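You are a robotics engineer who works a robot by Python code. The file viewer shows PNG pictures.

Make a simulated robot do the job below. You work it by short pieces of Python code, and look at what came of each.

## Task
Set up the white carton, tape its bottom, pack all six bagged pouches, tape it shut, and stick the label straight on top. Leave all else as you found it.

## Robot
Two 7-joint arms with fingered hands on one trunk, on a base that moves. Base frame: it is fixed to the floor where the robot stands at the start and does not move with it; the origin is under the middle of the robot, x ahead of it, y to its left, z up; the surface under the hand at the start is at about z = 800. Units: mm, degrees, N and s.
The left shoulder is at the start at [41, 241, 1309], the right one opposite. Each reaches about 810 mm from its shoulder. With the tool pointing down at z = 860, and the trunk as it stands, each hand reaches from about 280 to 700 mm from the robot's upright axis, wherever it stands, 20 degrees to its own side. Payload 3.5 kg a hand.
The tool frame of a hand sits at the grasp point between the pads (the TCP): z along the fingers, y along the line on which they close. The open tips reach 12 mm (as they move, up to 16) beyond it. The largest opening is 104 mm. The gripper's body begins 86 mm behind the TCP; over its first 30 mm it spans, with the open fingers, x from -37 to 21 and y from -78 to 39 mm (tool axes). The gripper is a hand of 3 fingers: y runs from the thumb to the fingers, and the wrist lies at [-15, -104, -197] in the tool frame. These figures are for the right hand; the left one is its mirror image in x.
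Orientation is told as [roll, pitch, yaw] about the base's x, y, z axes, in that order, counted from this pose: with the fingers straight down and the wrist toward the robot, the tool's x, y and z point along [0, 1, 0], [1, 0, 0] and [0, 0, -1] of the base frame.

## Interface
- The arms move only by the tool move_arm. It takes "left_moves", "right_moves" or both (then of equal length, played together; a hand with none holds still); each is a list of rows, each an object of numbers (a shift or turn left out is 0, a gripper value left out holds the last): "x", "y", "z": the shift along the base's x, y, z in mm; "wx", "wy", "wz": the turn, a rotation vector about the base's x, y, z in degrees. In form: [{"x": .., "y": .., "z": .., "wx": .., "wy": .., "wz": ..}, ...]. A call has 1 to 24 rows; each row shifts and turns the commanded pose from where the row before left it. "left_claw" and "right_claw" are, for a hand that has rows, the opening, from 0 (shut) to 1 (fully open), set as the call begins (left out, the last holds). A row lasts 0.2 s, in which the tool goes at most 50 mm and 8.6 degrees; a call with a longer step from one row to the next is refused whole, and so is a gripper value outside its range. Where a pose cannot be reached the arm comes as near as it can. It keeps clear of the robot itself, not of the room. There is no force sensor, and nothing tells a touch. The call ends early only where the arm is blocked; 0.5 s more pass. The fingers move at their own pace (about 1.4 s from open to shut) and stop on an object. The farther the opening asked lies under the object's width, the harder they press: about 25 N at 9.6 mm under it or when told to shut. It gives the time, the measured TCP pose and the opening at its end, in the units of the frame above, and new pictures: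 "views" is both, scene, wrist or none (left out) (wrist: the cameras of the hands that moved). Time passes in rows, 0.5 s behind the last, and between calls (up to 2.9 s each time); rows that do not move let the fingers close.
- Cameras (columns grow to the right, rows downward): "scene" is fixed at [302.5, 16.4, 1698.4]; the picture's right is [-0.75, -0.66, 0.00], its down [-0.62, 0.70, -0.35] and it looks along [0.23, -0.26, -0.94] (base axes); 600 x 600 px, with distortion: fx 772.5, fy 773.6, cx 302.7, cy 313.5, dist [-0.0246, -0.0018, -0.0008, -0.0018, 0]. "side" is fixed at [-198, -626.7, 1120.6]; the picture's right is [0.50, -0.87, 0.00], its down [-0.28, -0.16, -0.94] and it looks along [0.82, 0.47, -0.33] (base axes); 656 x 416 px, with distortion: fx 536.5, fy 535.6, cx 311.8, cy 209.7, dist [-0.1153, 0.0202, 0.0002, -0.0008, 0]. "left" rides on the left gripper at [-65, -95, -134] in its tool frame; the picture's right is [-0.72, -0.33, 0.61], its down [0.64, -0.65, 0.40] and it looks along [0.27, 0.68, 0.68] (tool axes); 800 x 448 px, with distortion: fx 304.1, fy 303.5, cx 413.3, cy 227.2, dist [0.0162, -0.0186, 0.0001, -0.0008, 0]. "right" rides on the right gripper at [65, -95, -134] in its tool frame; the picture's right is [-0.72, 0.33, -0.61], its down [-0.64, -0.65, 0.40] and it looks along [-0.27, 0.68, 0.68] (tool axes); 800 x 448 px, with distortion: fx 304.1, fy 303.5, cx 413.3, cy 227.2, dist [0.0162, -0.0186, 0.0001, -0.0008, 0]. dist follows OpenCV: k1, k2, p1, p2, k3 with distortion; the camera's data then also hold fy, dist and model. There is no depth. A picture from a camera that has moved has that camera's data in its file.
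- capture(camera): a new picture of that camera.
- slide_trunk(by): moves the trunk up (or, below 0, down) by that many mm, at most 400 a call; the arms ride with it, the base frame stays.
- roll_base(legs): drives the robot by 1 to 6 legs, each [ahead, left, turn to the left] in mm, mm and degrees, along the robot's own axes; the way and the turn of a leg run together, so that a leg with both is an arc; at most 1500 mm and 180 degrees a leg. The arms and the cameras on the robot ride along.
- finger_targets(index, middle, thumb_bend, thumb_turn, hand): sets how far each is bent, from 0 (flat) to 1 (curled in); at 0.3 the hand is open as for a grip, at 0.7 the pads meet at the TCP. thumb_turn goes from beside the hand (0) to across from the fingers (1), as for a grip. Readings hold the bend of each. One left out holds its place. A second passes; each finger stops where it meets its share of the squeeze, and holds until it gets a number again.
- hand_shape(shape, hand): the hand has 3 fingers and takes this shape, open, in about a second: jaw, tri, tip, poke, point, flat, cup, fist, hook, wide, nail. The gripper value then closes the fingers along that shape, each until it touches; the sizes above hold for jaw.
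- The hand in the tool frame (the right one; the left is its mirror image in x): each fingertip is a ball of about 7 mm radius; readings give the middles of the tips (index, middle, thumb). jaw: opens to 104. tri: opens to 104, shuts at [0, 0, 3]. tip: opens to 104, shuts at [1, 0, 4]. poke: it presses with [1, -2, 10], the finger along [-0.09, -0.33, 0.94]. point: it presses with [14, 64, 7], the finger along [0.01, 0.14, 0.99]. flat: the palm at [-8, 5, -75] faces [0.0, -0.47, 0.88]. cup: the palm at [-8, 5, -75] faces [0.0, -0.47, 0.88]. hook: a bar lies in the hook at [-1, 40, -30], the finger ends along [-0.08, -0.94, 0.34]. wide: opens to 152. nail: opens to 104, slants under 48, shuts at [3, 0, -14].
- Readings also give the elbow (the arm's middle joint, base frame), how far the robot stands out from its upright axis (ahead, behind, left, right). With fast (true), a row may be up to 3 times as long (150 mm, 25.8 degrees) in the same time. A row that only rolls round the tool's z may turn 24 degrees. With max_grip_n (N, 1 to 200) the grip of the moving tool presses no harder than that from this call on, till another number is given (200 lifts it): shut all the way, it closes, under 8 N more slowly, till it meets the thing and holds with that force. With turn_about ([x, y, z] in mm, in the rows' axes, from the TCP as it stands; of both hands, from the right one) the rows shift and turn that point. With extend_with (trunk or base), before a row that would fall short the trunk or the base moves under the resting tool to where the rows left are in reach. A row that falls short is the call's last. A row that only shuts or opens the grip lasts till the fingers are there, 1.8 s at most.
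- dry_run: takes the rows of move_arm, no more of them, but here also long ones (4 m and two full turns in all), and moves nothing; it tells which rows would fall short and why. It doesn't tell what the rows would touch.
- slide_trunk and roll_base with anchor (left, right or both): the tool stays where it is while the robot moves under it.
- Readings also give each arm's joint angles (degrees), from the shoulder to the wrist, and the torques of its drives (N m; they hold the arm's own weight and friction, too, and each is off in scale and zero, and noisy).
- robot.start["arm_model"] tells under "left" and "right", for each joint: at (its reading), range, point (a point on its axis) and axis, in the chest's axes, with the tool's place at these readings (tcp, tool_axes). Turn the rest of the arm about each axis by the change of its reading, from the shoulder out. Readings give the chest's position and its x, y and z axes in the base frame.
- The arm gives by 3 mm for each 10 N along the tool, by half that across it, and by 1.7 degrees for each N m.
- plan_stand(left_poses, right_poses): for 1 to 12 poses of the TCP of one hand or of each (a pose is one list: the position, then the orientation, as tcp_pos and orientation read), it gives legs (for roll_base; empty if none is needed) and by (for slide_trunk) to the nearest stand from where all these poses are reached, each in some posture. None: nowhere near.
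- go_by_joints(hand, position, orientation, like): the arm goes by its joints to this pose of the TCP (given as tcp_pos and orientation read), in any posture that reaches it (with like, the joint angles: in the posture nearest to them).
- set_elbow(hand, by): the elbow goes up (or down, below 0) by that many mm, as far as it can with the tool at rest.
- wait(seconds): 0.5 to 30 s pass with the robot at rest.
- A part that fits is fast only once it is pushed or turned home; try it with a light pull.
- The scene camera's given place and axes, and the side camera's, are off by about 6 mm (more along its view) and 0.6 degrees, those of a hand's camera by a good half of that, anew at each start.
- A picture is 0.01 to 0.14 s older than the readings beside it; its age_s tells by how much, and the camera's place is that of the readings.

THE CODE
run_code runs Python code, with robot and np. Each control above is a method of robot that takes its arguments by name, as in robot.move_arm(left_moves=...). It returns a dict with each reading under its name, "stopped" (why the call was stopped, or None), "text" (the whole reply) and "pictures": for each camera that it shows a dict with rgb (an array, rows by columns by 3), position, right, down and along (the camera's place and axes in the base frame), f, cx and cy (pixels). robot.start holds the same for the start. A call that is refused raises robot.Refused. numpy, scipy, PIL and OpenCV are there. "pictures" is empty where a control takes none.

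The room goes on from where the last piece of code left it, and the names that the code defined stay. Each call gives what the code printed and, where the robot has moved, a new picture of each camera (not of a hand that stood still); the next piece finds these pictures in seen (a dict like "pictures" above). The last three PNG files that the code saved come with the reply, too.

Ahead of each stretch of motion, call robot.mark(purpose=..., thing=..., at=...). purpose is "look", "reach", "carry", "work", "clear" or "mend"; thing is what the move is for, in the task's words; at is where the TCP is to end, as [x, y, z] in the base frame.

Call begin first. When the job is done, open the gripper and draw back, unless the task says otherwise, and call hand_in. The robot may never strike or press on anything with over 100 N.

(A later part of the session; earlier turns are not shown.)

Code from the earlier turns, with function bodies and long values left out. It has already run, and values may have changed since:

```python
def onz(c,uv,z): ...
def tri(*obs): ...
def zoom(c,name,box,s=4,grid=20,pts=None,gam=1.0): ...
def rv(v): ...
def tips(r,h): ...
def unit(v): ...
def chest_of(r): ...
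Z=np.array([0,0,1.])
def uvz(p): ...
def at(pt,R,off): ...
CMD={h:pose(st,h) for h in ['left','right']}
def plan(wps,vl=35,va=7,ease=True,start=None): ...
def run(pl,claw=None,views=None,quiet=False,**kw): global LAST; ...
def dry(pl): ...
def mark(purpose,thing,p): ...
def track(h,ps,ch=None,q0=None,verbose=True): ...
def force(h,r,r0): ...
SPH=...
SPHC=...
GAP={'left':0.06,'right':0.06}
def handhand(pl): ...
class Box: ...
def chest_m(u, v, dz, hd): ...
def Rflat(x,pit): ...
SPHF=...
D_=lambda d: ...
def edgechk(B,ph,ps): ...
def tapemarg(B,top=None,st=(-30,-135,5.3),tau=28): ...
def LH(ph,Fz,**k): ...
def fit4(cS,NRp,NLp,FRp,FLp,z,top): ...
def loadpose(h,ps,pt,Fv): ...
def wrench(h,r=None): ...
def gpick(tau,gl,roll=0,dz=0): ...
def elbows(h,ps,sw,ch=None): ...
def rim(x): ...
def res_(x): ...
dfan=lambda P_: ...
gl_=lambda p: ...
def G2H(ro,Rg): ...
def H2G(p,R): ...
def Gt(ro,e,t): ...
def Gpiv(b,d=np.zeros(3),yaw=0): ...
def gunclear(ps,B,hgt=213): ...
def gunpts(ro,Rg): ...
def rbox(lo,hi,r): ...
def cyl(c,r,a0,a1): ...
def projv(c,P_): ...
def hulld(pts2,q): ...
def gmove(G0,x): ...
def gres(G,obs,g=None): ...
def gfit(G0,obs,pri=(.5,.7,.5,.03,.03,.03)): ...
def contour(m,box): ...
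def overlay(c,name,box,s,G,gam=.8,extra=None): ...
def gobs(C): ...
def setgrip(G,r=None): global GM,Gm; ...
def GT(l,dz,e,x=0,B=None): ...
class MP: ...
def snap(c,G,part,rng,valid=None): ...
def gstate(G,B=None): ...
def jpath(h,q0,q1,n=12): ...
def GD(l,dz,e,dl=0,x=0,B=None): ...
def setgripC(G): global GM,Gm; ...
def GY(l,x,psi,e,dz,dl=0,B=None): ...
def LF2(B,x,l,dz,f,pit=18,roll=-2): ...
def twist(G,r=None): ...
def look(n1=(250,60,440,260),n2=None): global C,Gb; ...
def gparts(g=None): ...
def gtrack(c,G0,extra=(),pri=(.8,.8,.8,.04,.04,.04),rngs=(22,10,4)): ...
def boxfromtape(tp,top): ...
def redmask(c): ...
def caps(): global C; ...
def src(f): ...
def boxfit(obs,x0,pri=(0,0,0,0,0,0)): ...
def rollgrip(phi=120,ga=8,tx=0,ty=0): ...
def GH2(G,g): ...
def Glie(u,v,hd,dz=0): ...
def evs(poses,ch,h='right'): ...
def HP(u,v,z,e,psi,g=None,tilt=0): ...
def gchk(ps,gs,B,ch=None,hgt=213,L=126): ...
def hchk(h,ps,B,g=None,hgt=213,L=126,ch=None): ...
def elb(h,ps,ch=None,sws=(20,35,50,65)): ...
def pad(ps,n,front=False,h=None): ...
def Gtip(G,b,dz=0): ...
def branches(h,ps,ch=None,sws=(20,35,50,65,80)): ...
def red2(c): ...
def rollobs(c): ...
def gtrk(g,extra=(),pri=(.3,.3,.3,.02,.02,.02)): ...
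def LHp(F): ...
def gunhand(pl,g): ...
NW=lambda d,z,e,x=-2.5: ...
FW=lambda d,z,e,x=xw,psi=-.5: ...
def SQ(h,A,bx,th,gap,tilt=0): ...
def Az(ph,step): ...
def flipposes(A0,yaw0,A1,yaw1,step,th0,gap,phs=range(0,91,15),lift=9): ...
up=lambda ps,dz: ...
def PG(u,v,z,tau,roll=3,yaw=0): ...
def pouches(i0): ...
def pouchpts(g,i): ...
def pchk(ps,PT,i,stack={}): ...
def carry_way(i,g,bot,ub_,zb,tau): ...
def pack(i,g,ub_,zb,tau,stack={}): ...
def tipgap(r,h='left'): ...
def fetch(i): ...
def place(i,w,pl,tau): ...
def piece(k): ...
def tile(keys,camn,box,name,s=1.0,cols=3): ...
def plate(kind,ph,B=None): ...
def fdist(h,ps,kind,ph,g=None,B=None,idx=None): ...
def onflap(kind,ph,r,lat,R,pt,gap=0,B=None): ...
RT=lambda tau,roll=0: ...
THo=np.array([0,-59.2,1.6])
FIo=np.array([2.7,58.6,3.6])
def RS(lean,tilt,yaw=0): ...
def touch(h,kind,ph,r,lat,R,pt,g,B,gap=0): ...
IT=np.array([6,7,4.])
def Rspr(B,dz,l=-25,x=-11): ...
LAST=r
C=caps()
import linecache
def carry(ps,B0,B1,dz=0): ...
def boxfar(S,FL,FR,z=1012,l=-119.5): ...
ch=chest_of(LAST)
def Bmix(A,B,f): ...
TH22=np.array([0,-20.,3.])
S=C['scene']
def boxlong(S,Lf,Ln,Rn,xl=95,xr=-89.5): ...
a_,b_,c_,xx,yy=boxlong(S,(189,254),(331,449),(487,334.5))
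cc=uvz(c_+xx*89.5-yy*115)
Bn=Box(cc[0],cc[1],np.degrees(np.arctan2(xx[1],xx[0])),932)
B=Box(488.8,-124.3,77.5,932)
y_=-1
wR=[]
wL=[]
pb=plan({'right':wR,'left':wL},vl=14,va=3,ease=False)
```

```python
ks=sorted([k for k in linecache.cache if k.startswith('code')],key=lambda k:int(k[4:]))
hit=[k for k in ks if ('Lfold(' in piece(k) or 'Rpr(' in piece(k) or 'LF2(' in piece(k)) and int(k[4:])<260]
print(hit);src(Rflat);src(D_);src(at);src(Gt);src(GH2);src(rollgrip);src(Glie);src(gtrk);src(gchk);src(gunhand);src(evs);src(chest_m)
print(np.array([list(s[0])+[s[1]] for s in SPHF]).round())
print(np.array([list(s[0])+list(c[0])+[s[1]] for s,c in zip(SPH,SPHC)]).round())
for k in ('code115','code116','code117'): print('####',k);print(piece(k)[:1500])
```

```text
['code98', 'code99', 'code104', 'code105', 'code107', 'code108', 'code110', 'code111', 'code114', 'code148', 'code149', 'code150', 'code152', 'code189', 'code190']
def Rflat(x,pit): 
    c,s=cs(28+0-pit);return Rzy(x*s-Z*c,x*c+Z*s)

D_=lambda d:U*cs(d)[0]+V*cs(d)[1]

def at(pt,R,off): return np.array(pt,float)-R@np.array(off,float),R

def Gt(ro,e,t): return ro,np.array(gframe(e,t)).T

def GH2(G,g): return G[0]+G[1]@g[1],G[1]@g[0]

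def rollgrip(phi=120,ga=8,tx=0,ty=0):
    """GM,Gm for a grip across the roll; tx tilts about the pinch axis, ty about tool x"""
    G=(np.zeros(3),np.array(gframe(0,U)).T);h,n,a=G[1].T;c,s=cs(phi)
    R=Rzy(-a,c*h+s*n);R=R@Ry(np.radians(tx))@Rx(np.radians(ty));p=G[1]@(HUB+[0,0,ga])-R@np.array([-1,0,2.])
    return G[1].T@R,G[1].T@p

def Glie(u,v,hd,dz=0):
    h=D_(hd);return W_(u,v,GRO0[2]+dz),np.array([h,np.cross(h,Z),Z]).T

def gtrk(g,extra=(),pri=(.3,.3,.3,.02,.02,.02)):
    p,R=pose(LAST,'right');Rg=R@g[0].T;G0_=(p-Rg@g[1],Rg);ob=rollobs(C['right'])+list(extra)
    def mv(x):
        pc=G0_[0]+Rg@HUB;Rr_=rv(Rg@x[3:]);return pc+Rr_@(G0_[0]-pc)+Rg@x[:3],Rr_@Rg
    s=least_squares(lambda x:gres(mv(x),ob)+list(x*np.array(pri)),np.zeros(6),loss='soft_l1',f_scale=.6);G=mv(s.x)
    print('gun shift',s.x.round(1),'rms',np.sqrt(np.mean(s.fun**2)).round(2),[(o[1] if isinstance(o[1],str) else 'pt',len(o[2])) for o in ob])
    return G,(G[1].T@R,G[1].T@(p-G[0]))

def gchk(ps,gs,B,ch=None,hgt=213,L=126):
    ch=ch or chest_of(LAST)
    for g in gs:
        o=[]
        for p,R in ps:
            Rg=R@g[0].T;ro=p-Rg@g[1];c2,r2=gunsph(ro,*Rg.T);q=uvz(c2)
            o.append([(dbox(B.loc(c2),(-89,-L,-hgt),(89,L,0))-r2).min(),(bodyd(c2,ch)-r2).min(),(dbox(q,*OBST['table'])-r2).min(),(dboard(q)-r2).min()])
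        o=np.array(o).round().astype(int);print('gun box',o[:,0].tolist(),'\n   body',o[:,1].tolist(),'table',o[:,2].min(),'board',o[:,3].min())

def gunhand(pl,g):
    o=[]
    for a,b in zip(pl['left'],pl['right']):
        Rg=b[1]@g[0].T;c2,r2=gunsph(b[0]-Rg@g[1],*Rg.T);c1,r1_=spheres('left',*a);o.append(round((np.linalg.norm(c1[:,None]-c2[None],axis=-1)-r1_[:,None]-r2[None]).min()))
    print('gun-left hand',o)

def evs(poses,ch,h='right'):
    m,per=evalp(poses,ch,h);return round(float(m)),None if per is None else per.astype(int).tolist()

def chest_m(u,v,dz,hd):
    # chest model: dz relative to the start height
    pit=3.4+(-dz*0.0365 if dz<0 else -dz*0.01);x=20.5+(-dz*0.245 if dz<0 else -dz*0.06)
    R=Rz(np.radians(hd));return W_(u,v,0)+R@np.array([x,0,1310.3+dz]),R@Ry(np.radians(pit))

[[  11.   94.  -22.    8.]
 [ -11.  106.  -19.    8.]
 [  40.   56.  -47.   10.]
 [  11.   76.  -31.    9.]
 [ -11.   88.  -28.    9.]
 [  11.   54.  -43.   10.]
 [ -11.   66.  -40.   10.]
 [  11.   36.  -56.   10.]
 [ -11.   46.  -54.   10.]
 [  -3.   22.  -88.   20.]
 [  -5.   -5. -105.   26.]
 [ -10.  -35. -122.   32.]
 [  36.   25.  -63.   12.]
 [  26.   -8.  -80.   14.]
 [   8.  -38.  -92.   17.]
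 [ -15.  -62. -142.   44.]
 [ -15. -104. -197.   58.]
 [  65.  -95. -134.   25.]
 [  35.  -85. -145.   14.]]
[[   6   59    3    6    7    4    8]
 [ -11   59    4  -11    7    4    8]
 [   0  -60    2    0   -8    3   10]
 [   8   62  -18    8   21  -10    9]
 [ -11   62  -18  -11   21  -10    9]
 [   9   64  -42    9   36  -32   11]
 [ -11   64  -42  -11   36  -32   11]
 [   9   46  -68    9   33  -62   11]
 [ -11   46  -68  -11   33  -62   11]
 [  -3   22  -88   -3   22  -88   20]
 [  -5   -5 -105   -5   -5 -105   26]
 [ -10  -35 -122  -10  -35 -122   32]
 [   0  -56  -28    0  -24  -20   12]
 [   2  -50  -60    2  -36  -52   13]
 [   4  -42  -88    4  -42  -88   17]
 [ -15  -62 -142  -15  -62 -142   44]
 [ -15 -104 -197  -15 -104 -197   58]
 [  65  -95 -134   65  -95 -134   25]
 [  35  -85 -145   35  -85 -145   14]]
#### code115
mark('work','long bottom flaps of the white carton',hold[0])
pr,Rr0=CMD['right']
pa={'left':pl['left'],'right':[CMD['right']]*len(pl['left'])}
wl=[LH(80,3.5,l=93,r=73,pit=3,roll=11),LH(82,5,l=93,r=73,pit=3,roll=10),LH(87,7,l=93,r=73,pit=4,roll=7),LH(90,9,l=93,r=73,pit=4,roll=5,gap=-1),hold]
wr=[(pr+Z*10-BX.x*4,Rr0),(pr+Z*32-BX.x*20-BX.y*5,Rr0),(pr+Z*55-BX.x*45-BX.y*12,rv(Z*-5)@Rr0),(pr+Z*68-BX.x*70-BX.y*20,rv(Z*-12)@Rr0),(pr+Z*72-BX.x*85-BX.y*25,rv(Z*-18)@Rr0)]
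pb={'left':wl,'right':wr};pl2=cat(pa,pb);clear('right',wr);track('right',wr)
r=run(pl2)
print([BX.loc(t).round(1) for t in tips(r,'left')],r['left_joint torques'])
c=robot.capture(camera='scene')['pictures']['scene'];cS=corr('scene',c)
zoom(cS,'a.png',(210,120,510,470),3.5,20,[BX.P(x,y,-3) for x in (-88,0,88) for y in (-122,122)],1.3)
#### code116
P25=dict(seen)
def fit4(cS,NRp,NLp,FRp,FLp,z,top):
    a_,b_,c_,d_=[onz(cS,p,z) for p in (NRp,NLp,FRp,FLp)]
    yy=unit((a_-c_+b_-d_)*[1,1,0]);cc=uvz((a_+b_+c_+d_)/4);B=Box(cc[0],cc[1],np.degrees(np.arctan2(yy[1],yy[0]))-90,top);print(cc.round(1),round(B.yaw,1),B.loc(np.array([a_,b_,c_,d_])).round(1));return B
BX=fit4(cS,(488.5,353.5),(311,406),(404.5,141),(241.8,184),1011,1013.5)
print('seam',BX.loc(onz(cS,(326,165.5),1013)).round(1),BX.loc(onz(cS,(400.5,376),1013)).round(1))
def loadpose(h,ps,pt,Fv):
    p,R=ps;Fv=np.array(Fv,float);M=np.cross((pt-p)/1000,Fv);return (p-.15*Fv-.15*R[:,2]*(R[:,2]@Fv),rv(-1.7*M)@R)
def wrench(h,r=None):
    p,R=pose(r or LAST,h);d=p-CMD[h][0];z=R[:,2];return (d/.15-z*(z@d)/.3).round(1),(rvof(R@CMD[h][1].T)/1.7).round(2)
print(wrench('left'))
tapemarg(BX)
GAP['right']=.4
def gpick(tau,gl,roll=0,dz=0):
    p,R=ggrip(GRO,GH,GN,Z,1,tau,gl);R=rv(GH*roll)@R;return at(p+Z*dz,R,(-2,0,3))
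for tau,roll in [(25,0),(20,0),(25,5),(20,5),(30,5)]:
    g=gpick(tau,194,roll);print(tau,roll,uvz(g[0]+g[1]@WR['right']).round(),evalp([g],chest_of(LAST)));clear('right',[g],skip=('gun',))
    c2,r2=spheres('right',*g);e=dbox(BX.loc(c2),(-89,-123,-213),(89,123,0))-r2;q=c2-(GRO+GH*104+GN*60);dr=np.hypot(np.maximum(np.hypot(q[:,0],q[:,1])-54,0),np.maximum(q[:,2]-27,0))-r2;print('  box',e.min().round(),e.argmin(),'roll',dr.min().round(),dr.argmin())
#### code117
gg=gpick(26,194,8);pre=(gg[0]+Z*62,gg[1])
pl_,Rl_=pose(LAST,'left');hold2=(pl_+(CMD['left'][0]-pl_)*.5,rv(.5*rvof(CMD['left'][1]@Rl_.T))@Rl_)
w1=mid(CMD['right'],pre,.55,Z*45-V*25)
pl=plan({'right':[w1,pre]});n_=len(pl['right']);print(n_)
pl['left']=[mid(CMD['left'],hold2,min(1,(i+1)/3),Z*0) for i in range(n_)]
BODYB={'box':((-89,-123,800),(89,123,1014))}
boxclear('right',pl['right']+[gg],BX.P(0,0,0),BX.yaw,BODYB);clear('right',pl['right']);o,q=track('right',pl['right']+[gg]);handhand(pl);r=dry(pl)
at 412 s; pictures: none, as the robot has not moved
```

```python
hit=[k for k in ks if ('GH2(' in piece(k)) and 'run(' in piece(k) and int(k[4:])<260];print(hit)
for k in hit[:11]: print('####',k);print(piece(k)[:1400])
```

```text
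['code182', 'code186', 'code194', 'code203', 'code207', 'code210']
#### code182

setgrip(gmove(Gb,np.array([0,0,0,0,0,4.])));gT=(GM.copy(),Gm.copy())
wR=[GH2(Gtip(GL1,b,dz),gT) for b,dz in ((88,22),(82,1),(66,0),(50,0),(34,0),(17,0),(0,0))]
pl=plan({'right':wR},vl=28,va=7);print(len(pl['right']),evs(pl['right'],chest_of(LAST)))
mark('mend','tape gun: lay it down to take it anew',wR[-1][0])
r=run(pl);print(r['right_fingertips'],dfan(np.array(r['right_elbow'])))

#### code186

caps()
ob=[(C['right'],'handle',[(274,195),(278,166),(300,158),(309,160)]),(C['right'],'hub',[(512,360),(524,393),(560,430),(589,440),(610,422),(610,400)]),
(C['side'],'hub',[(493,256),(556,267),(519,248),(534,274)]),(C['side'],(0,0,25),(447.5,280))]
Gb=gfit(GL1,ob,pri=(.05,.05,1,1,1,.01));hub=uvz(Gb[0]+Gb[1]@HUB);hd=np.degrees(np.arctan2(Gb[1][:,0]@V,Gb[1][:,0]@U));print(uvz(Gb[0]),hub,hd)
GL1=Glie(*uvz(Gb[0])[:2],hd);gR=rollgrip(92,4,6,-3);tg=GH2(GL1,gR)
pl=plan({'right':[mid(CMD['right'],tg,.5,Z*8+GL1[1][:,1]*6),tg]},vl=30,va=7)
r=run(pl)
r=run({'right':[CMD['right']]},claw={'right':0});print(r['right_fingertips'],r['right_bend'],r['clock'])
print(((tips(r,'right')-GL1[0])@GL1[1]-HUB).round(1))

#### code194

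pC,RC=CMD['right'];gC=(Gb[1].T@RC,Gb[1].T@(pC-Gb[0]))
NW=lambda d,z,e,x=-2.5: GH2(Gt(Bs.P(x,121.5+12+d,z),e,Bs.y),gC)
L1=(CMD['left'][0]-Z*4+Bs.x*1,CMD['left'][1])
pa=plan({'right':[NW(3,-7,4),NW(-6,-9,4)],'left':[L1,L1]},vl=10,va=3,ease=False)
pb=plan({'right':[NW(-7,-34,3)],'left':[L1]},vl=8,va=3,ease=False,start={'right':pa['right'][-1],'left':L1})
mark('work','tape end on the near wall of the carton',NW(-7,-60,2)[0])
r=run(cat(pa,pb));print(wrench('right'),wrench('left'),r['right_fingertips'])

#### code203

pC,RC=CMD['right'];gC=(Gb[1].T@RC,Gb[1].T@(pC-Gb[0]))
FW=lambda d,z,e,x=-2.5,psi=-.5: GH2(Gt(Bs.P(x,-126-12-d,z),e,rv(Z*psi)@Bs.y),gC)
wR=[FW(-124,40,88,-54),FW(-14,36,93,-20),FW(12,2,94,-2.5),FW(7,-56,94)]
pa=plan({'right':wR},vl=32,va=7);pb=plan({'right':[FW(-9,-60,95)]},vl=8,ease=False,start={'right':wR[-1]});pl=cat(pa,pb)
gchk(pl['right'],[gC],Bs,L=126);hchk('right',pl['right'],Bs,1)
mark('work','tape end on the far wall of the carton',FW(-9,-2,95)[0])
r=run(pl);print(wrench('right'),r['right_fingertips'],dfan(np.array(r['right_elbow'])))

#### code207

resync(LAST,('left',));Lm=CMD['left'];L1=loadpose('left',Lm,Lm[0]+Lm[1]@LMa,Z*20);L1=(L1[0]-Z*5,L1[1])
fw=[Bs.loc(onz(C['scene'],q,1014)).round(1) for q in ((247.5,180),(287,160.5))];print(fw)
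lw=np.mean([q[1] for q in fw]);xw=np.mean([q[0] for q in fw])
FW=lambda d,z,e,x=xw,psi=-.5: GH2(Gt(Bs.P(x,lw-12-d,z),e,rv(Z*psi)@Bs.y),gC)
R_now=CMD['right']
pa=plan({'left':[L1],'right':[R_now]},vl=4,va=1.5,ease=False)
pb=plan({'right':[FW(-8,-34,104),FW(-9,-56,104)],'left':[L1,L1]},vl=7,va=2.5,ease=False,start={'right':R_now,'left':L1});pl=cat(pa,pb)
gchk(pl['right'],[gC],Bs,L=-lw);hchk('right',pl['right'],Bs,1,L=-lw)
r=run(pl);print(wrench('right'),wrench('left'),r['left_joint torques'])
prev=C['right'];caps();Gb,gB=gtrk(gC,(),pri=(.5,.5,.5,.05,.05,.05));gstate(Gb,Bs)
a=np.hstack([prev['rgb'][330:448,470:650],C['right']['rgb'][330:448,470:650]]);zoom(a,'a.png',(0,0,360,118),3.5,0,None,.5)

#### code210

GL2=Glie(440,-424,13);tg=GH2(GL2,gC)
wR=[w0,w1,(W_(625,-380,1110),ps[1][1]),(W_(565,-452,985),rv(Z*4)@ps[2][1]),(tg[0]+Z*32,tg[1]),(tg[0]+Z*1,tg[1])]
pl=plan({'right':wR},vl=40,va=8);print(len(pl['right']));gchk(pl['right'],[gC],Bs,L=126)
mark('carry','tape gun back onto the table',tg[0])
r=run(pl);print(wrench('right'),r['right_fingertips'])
at 412 s; pictures: none, as the robot has not moved
```

```python
ch=chest_of(LAST);TC=np.array([0,0,4.])
# right long flap
KR=[(-3,56,50,9),(-2,56,50,0),(14,56,49,0),(32,55,47,0),(50,54,44,0),(68,53,41,0),(82,52,39,0),(90,51,38,0)]
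wF=[touch('right','right',ph,r_,-30,RS(0,t,-5),TC,0,B,gp) for ph,r_,t,gp in KR]
Lh=lambda dz,tau=0,l=0,x=24: (B.P(x,l,dz),rv(Z*1)@RT(tau))
GAP.update(left=1,right=0)
for k,w_ in zip(KR,wF): print(k[0],B.loc(w_[0]).round(),fdist('right',w_,'right',k[0],0,B),min(fdist('right',w_,'left',a,0,B)[0] for a in range(0,91,10)),fdist('left',Lh(-12),'right',k[0],1,B))
print(evs(wF,ch));handhand({'left':[Lh(-12)]*len(wF),'right':wF})
for dz in (-6,-12,-18):
    ps=Lh(dz);print(dz,[next((a for a in range(60,130) if fdist('left',ps,k,a,1,B)[0]>=-1.5 and a>85),None) for k in ('near','far')],fdist('left',ps,'left',-5,1,B),evs([ps],ch,'left'))
Lup=onflap('near',68,70,20,rv(Z*1)@RT(-16),TH22,0,B);Lop=onflap('near',68,70,22,rv(Z*1)@RT(-20),THo,0,B)
print(B.loc(Lup[0]),B.loc(Lop[0]),B.loc(Lop[0]+Lop[1]@FIo),evs([Lup,Lop],ch,'left'))
```

```text
-3 [-115.  -30.   56.] (9, 3) 109 (34, 17)
-2 [-105.  -30.   57.] (0, 3) 99 (32, 17)
14 [-88. -30.  59.] (0, 0) 84 (21, 17)
32 [-69. -30.  54.] (0, 0) 64 (26, 17)
50 [-54. -30.  45.] (0, 2) 47 (25, 7)
68 [-44. -30.  33.] (0, 2) 34 (12, 5)
82 [-39. -30.  23.] (0, 2) 26 (10, 3)
90 [-37. -30.  17.] (0, 2) 23 (11, 3)
(43, [43, 45, 47, 49, 50, 52, 55, 54])
hand-hand [99, 94, 79, 59, 44, 32, 27, 25]
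-6 [103, 86] (32, 15) (36, [36])
-12 [86, 89] (28, 15) (36, [36])
-18 [88, 95] (24, 15) (36, [36])
[20.64 41.08 38.46] [23.92  4.42 51.82] [ 28.59 -51.75  68.48] (23, [23, 27])
at 412 s; pictures: none, as the robot has not moved
```

```python
R_=CMD['right']
wR=[(B.P(-8,-70,20),RS(2,-6,-1)),(B.P(-9,-76,62),RS(0,3,-2)),(B.P(-25,-66,104),RS(0,16,-3)),(B.P(-85,-44,110),RS(0,35,-4)),(B.P(-120,-32,84),RS(0,47,-5)),wF[0]]
pl=plan({'right':wR},vl=32,va=7.5);n=len(pl['right'])
wL=[onflap('near',95,63,11,rv(Z*1)@RT(-2),TH22,0,B),onflap('near',68,70,20,rv(Z*1)@RT(-15),TH22,0,B)]
pl['left']=pad([CMD['left']]+plan({'left':wL},vl=13,va=4)['left'],n);print(n)
GAP.update(left=.22,right=0);handhand(pl);print([fdist('right',p,'right',-3,0,B)[0] for p in pl['right']],[fdist('right',p,'far',52,0,B)[0] for p in pl['right']],[fdist('right',p,'left',-5,0,B)[0] for p in pl['right']]);print(evs(pl['right'],ch));track('right',pl['right']);elb('right',pl['right'][3::4]);d=dry(pl)
```

```text
11
hand-hand [40, 46, 52, 54, 56, 60, 72, 89, 107, 110, 106]
[30, 36, 36, 39, 37, 25, 16, 9, 12, 12, 9] [-9, -6, 4, 26, 41, 43, 44, 46, 47, 34, 24] [43, 47, 54, 72, 95, 115, 142, 167, 190, 193, 188]
(19, [19, 26, 33, 42, 50, 50, 46, 42, 42, 42, 43])
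right [(45, 27, 2), (45, 28, 5), (40, 28, 5), (35, 27, 6), (30, 27, 6), (25, 27, 6), (20, 26, 7), (15, 25, 7), (15, 26, 7), (15, 28, 6), (15, 28, 3)] [ 40.  19.  -0.  75. 102. -86. -72.]
   [([332, -359, 1080], 283, 19), ([338, -388, 1095], 259, 27), ([343, -412, 1116], 242, 35), ([346, -430, 1144], 235, 43)]
   [([281, -451, 1017], 189, 28), ([280, -489, 1038], 155, 38), ([281, -520, 1067], 131, 47), ([283, -542, 1103], 120, 56)]
every row is in reach
left fingertips at the last pose, as now bent (base frame): [[436.0, -199.0, 971.0], [439.0, -182.0, 971.0], [404.0, -187.0, 964.0]]
right fingertips at the last pose, as now bent (base frame): [[455.0, -329.0, 993.0], [471.0, -335.0, 992.0], [457.0, -343.0, 979.0]]
at 412 s; pictures: scene, side
```

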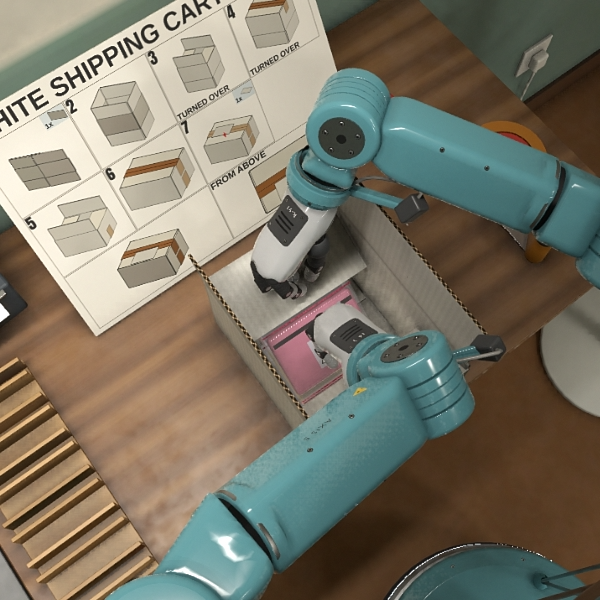

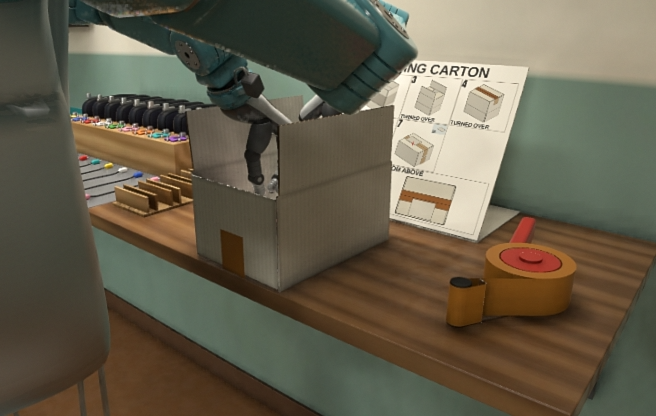

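```python
mark('reach','right long top flap of the white carton',wF[0][0]);r=run(pl);print(dfan(np.array(r['right_elbow'])))
caps();zoom(C['scene'],'a.png',(170,140,530,500),3,20,None,.8)
```

```text
right uvz [ 515.88 -239.87  988.4 ] xyz [ 457.7 -337.9  988.4] err [-0.6   0.52  0.66] [-0.25 -0.13 -0.23] gap 3.6 q [40, 23, -6, 76, 108, -81, -73]
left uvz [ 449.06 -103.55  971.2 ] xyz [ 419.4 -191.   971.2] err [ 0.69 -0.76  1.06] [-0.15  0.23 -0.05] gap 22.6 q [102, 13, -108, 117, 36, -86, 109]
182.18096624458227
at 414 s; pictures: scene, right, left, side, a.png
```

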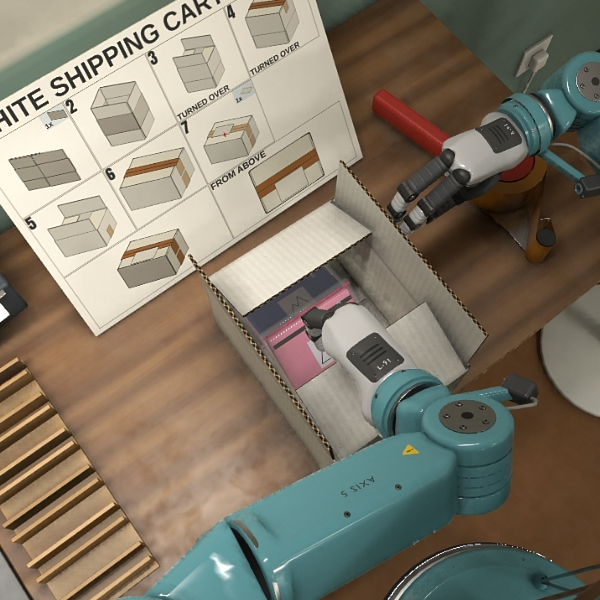

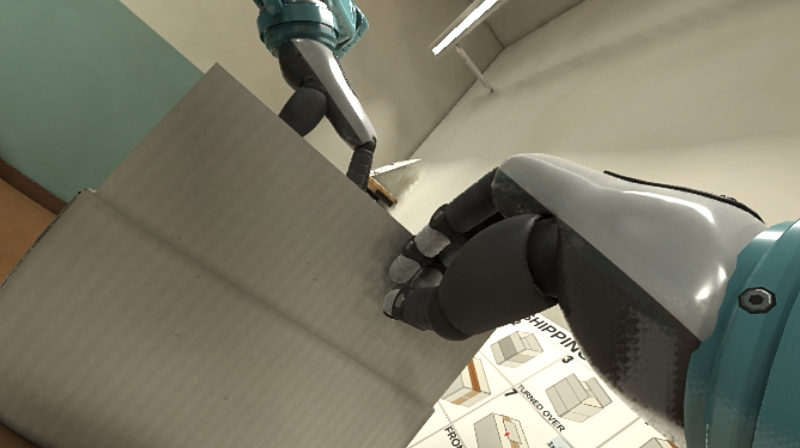

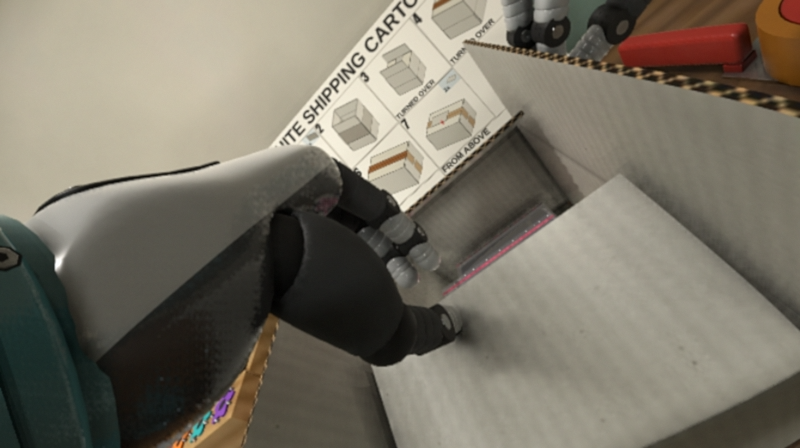

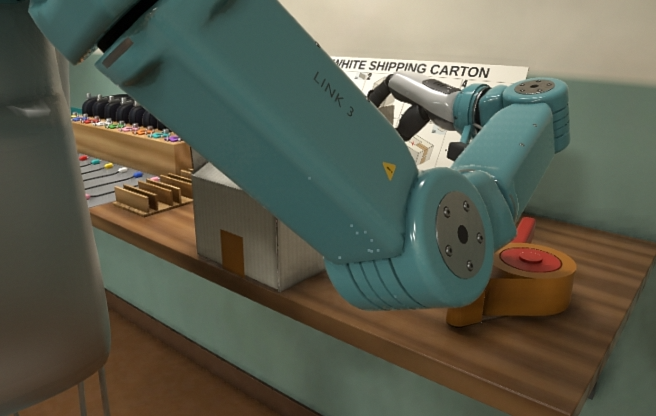

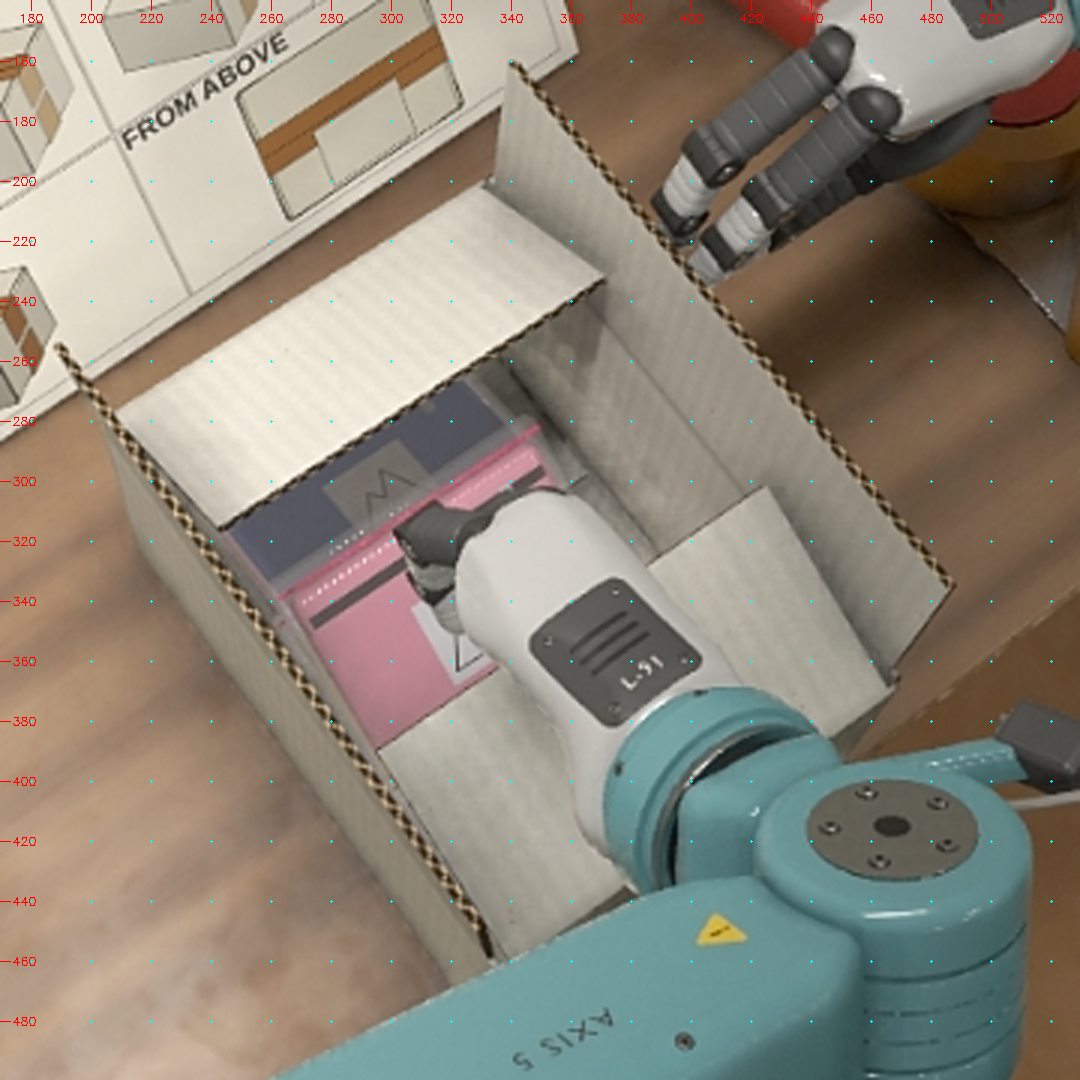

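```python
S=C['scene']
p_,e=tri((S,(370.5,233)),(C['left'],(521,113)));q=B.loc(p_);print(q.round(1),e,np.degrees(np.arctan2(q[1]+121,q[2]+4.5)),np.hypot(q[1]+121,q[2]+4.5))
p_,e=tri((S,(425,301.5)),(C['left'],(620,174)));q=B.loc(p_);print(q.round(1),e,np.degrees(np.arctan2(121-q[1],q[2]+4.5)))
print([B.loc(onz(S,q,z)).round(1) for q,z in (((341,160.5),1015),((487,334.5),1015),((189,254),1015),((467.5,366),931),((333,200.5),931))],B.loc(tips(LAST,'left')).round(1),B.loc(tips(LAST,'right')).round(1))
def Lj(g,ph,r,tau,lat=23): return onflap('near',ph,r,lat,rv(Z*1)@RT(tau),np.array([0,-8.7-50.5*g,2.5]),0,B)
gs=[.22,.32,.46,.6,.74,.88,1,1]
rows=[Lj(g,68,70,t,la) for g,t,la in zip(gs,(-16,-18,-20,-20,-20,-19,-17,-14),(20,21,22,23,23,24,24,24))]
for g,p in zip(gs,rows): print(g,B.loc(p[0]).round(),B.loc(p[0]+p[1]@np.array([0,7+51.6*g,3.6])).round(),fdist('left',p,'far',58,g,B))
```

```text
[-82.7 -49.2  34.9] [0.42 0.42] 61.27281159855482 81.90892746031182
[-83.7  43.5  27.1] [0.55 0.55] 67.84322940757293
[array([ -89.9, -115.9,   83. ]), array([-88.9, 115.7,  83. ]), array([  94.3, -118.1,   83. ]), array([-84.4, 119.8,  -1. ]), array([ -86.2, -118.2,   -1. ])] [[14.7 22.  39.7]
 [31.8 22.1 40. ]
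 [19.2 59.2 30.8]] [[-105.9  -23.6   60.9]
 [-106.8  -40.6   61.6]
 [-119.3  -28.4   46.7]]
0.22 [21. 41. 38.] [21. 23. 40.] (57, 3)
0.32 [22. 37. 40.] [23. 13. 44.] (52, 3)
0.46 [23. 30. 43.] [24.  0. 50.] (41, 0)
0.6 [24. 24. 46.] [ 26. -13.  55.] (30, 0)
0.74 [24. 17. 48.] [ 26. -27.  60.] (21, 1)
0.88 [26. 10. 50.] [ 27. -41.  63.] (15, 1)
1 [26.  4. 50.] [ 28. -53.  63.] (14, 1)
1 [26.  3. 47.] [ 28. -55.  57.] (8, 1)
at 414 s; pictures: none, as the robot has not moved
```

```python
gs=[.28,.42,.56,.7,.84,.96]
rows=[Lj(g,68,69,t,la) for g,t,la in zip(gs,(-15,-16,-16,-16,-16,-15),(20,21,22,23,23,24))]
dn=[Lh(42,-12,0),Lh(30,-8,-3),Lh(16,-4,-3),Lh(2,-1,-2),Lh(-10,0,-2)]
print([(B.loc(p[0]+p[1]@THo).round().tolist(),B.loc(p[0]+p[1]@FIo).round().tolist()) for p in dn])
pl={'left':rows+dn};GAP.update(left=1);handhand({'left':pl['left'],'right':[CMD['right']]*len(pl['left'])});print([fdist('left',p,'right',-3,1,B)[0] for p in pl['left']])
mark('work','short top flaps of the white carton',dn[-1][0]);r=run(pl,claw={'left':1},max_grip_n=200);print(r['left_fingertips'],B.loc(tips(r,'left')).round(1),wrench('left'))
caps();zoom(C['scene'],'a.png',(170,140,530,500),3,20,None,.8)
```

```text
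[([22.0, 58.0, 28.0], [29.0, -58.0, 51.0]), ([22.0, 55.0, 20.0], [29.0, -61.0, 35.0]), ([22.0, 56.0, 10.0], [29.0, -62.0, 16.0]), ([22.0, 57.0, -1.0], [29.0, -61.0, -1.0]), ([22.0, 57.0, -12.0], [29.0, -60.0, -14.0])]
hand-hand [104, 105, 107, 109, 110, 112, 109, 109, 107, 102, 98]
[59, 57, 57, 56, 56, 58, 57, 54, 49, 42, 35]
left uvz [ 489.9  -100.14  923.1 ] xyz [ 460.1 -195.8  923.1] err [-1.25  0.46  1.1 ] [ 0.18 -0.13 -0.1 ] gap 96.5 q [99, 12, -107, 97, 50, -71, 93]
[[-6.1, 58.7, 3.4], [11.1, 60.0, 3.4], [-0.9, -59.1, 3.1]] [[ 20.  -59.6 -12.2]
 [ 37.3 -60.3 -12.2]
 [ 21.3  58.4 -12.1]] (array([-8.3,  3.1,  3.7]), array([ 0.1 , -0.08, -0.06]))
at 418 s; pictures: scene, left, side, a.png
```

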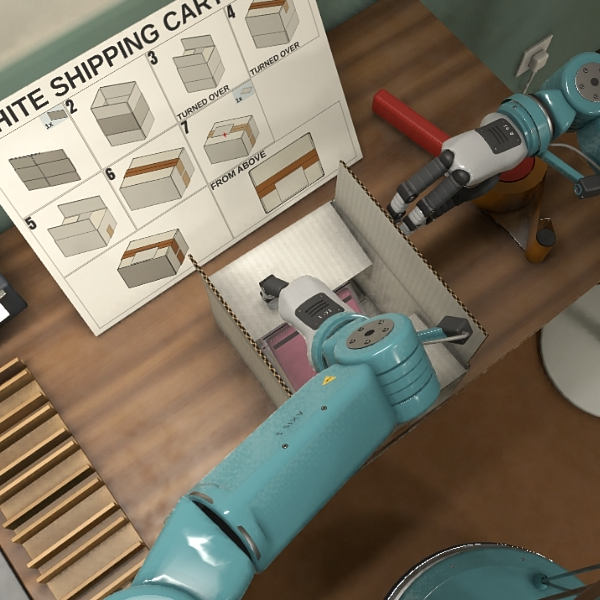

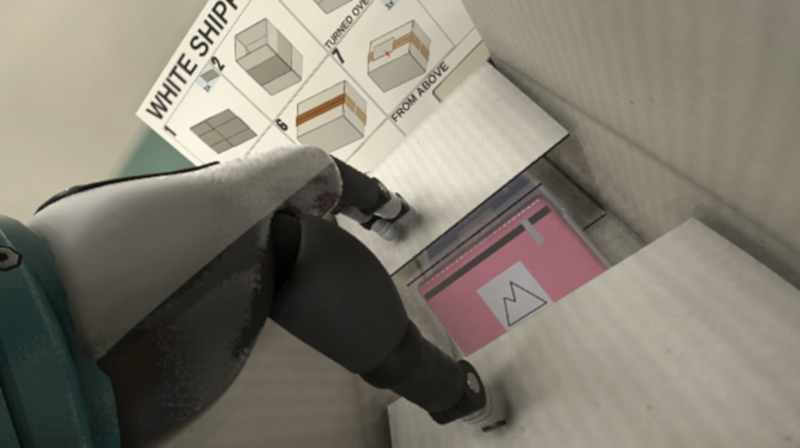

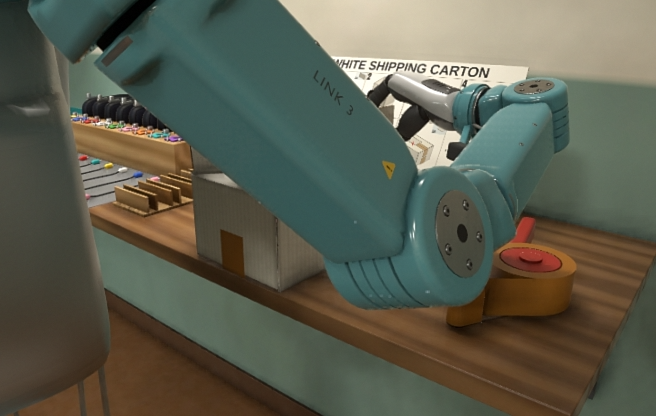

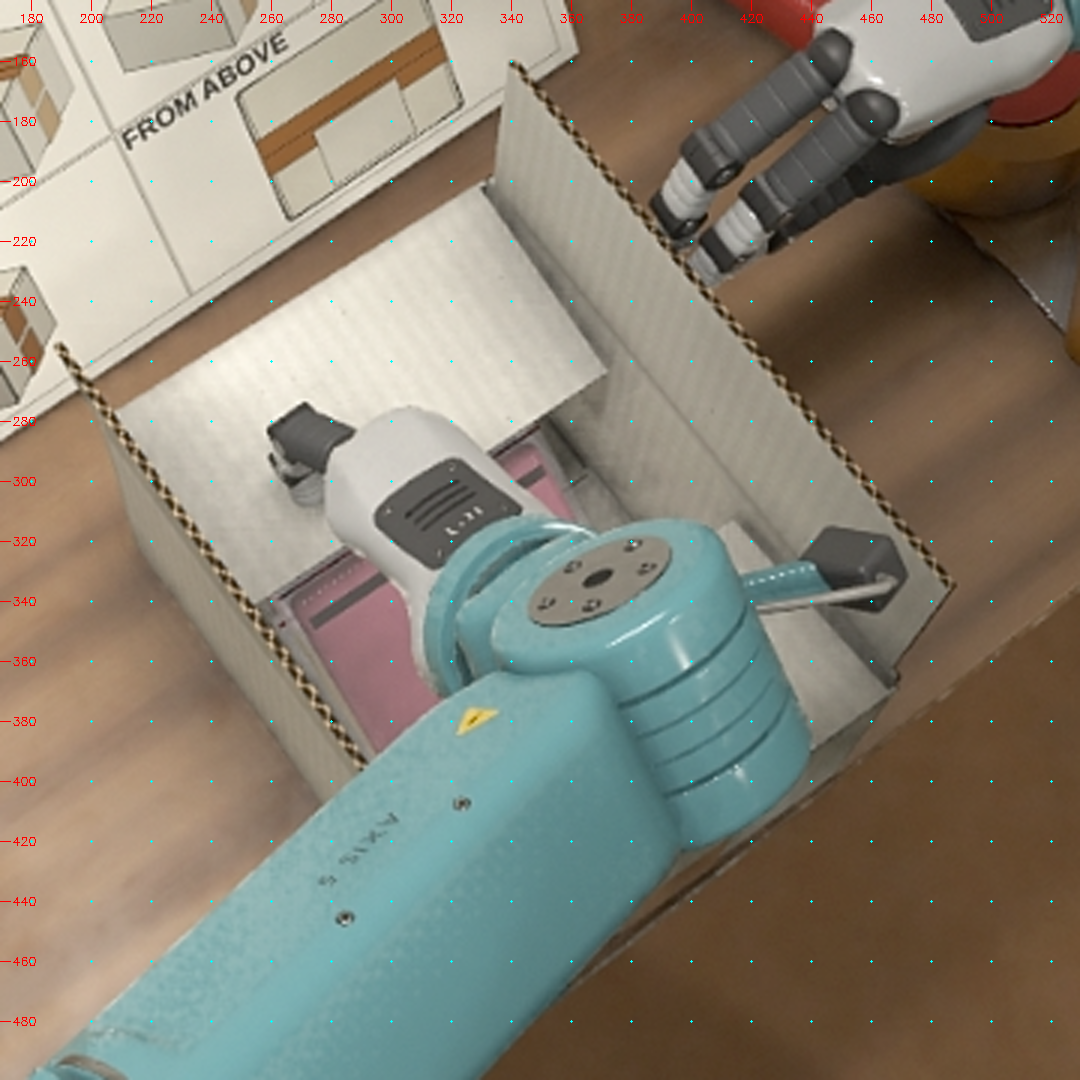

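```python
pl=plan({'right':wF[1:6]},vl=13,va=4,ease=False);print(len(pl['right']))
mark('work','right long top flap of the white carton',wF[-1][0]);r=run(pl);print(B.loc(tips(r,'right')).round(1),wrench('right'))
caps();zoom(C['scene'],'a.png',(170,140,530,500),3,20,None,.8)
```

```text
7
right uvz [ 518.73 -170.61  968.3 ] xyz [ 474.3 -270.6  968.3] err [ 0.47 -2.08  2.87] [ 0.13 -0.27 -0.1 ] gap 4.3 q [43, 19, -15, 79, 96, -74, -66]
[[-36.3 -25.5  41.3]
 [-37.1 -41.6  39.2]
 [-51.4 -30.   27.4]] (array([ 5.3, -6.8, 10.7]), array([ 0.08, -0.16, -0.06]))
at 422 s; pictures: scene, right, left, side, a.png
```

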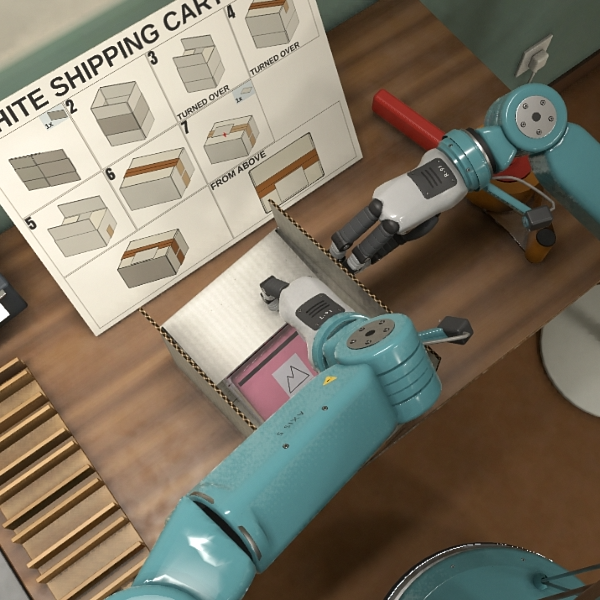

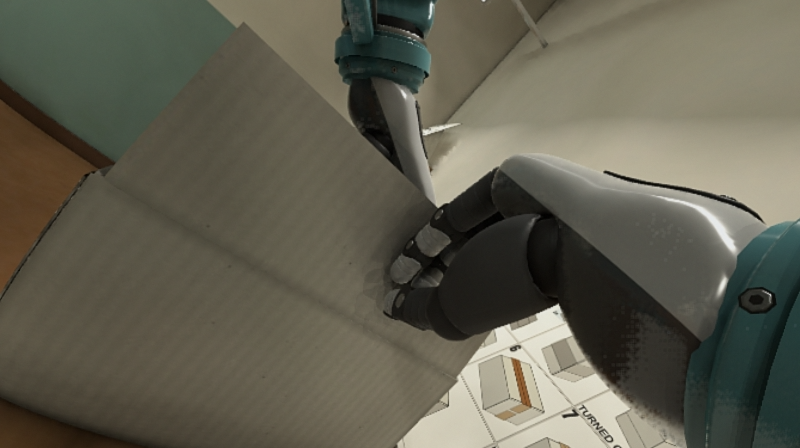

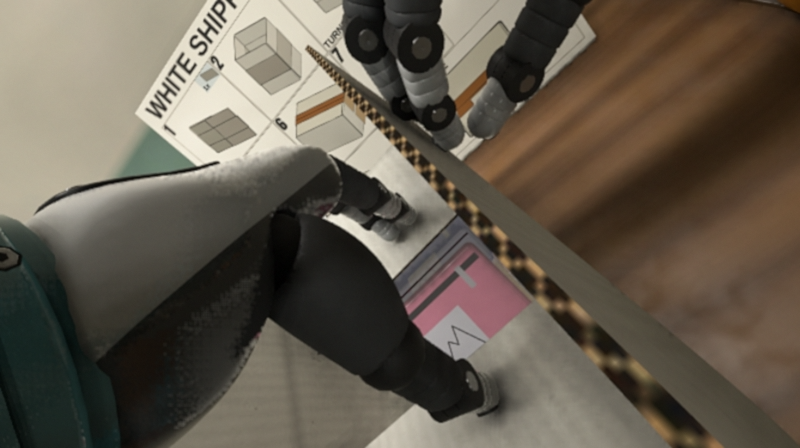

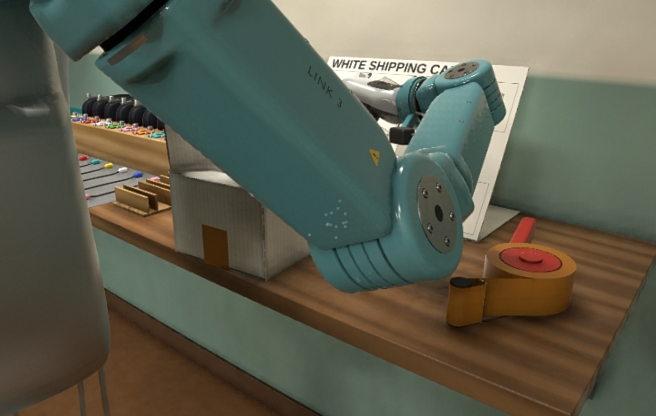

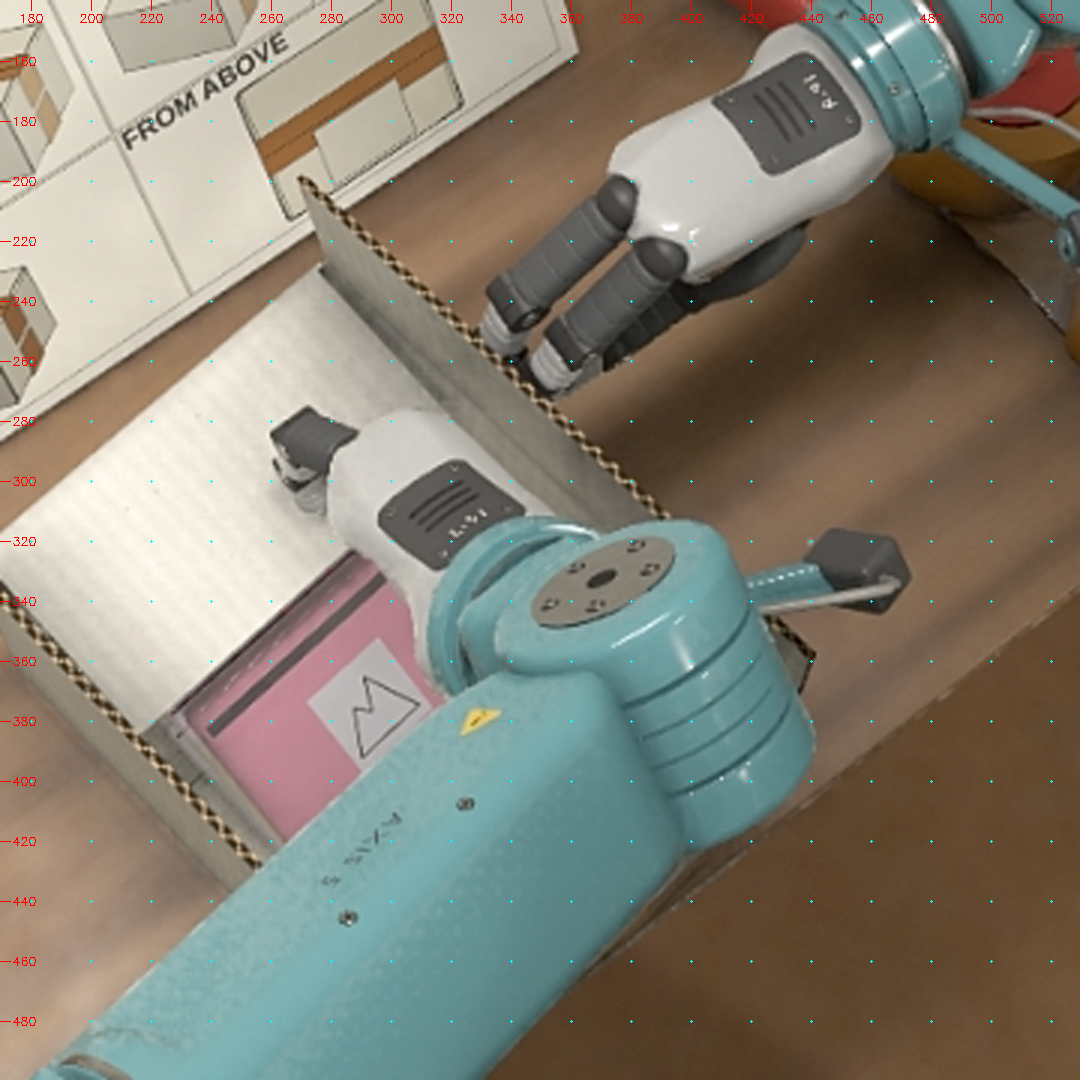

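```python
S=C['scene'];P46=dict(C)
pf,e=tri((S,(270,199.5)),(C['left'],(307,46)));print(uvz(pf).round(1),e)
pn,e=tri((S,(441,357)),(C['right'],(243,23)));print(uvz(pn).round(1),e)
yy=unit((pn-pf)*[1,1,0]);xx=np.cross(yy,Z);fr=onz(S,(276.5,228),931);cc=uvz(fr+xx*85.5+yy*119);Bn=Box(cc[0],cc[1],np.degrees(np.arctan2(xx[1],xx[0])),932);print(cc.round(1),Bn.yaw)
print(Bn.loc(np.array([pf,pn])).round(1),[Bn.loc(onz(S,q,z)).round(1) for q,z in (((141,309),1015),((160.5,326),930))],[Bn.loc(onz(C['side'],q,801)).round(1) for q in ((267,280),(175,252))],Bn.loc(tri((C['right'],(95,171)),(C['side'],(262,205)))[0]).round(1))
print(Bn.loc(tips(LAST,'left')).round(1),Bn.loc(tips(LAST,'right')).round(1))
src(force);print(LAST['right_joint torques'],LAST['right_fingertips'])
zoom(C['side'],'a.png',(140,100,340,300),5,20,None,.8)
```

```text
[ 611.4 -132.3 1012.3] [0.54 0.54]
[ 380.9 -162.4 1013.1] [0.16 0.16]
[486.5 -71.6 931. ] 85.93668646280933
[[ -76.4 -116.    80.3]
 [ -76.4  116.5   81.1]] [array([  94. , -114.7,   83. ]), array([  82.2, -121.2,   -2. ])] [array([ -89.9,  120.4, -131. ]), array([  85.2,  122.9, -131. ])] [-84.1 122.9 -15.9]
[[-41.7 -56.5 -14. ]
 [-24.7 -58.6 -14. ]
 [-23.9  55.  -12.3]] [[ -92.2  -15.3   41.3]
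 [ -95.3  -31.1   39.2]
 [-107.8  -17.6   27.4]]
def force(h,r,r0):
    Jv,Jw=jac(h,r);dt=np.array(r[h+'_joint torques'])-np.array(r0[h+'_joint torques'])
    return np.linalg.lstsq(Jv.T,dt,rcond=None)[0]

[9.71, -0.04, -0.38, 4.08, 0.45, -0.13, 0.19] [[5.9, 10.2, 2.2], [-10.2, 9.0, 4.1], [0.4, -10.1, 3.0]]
at 422 s; pictures: a.png
```

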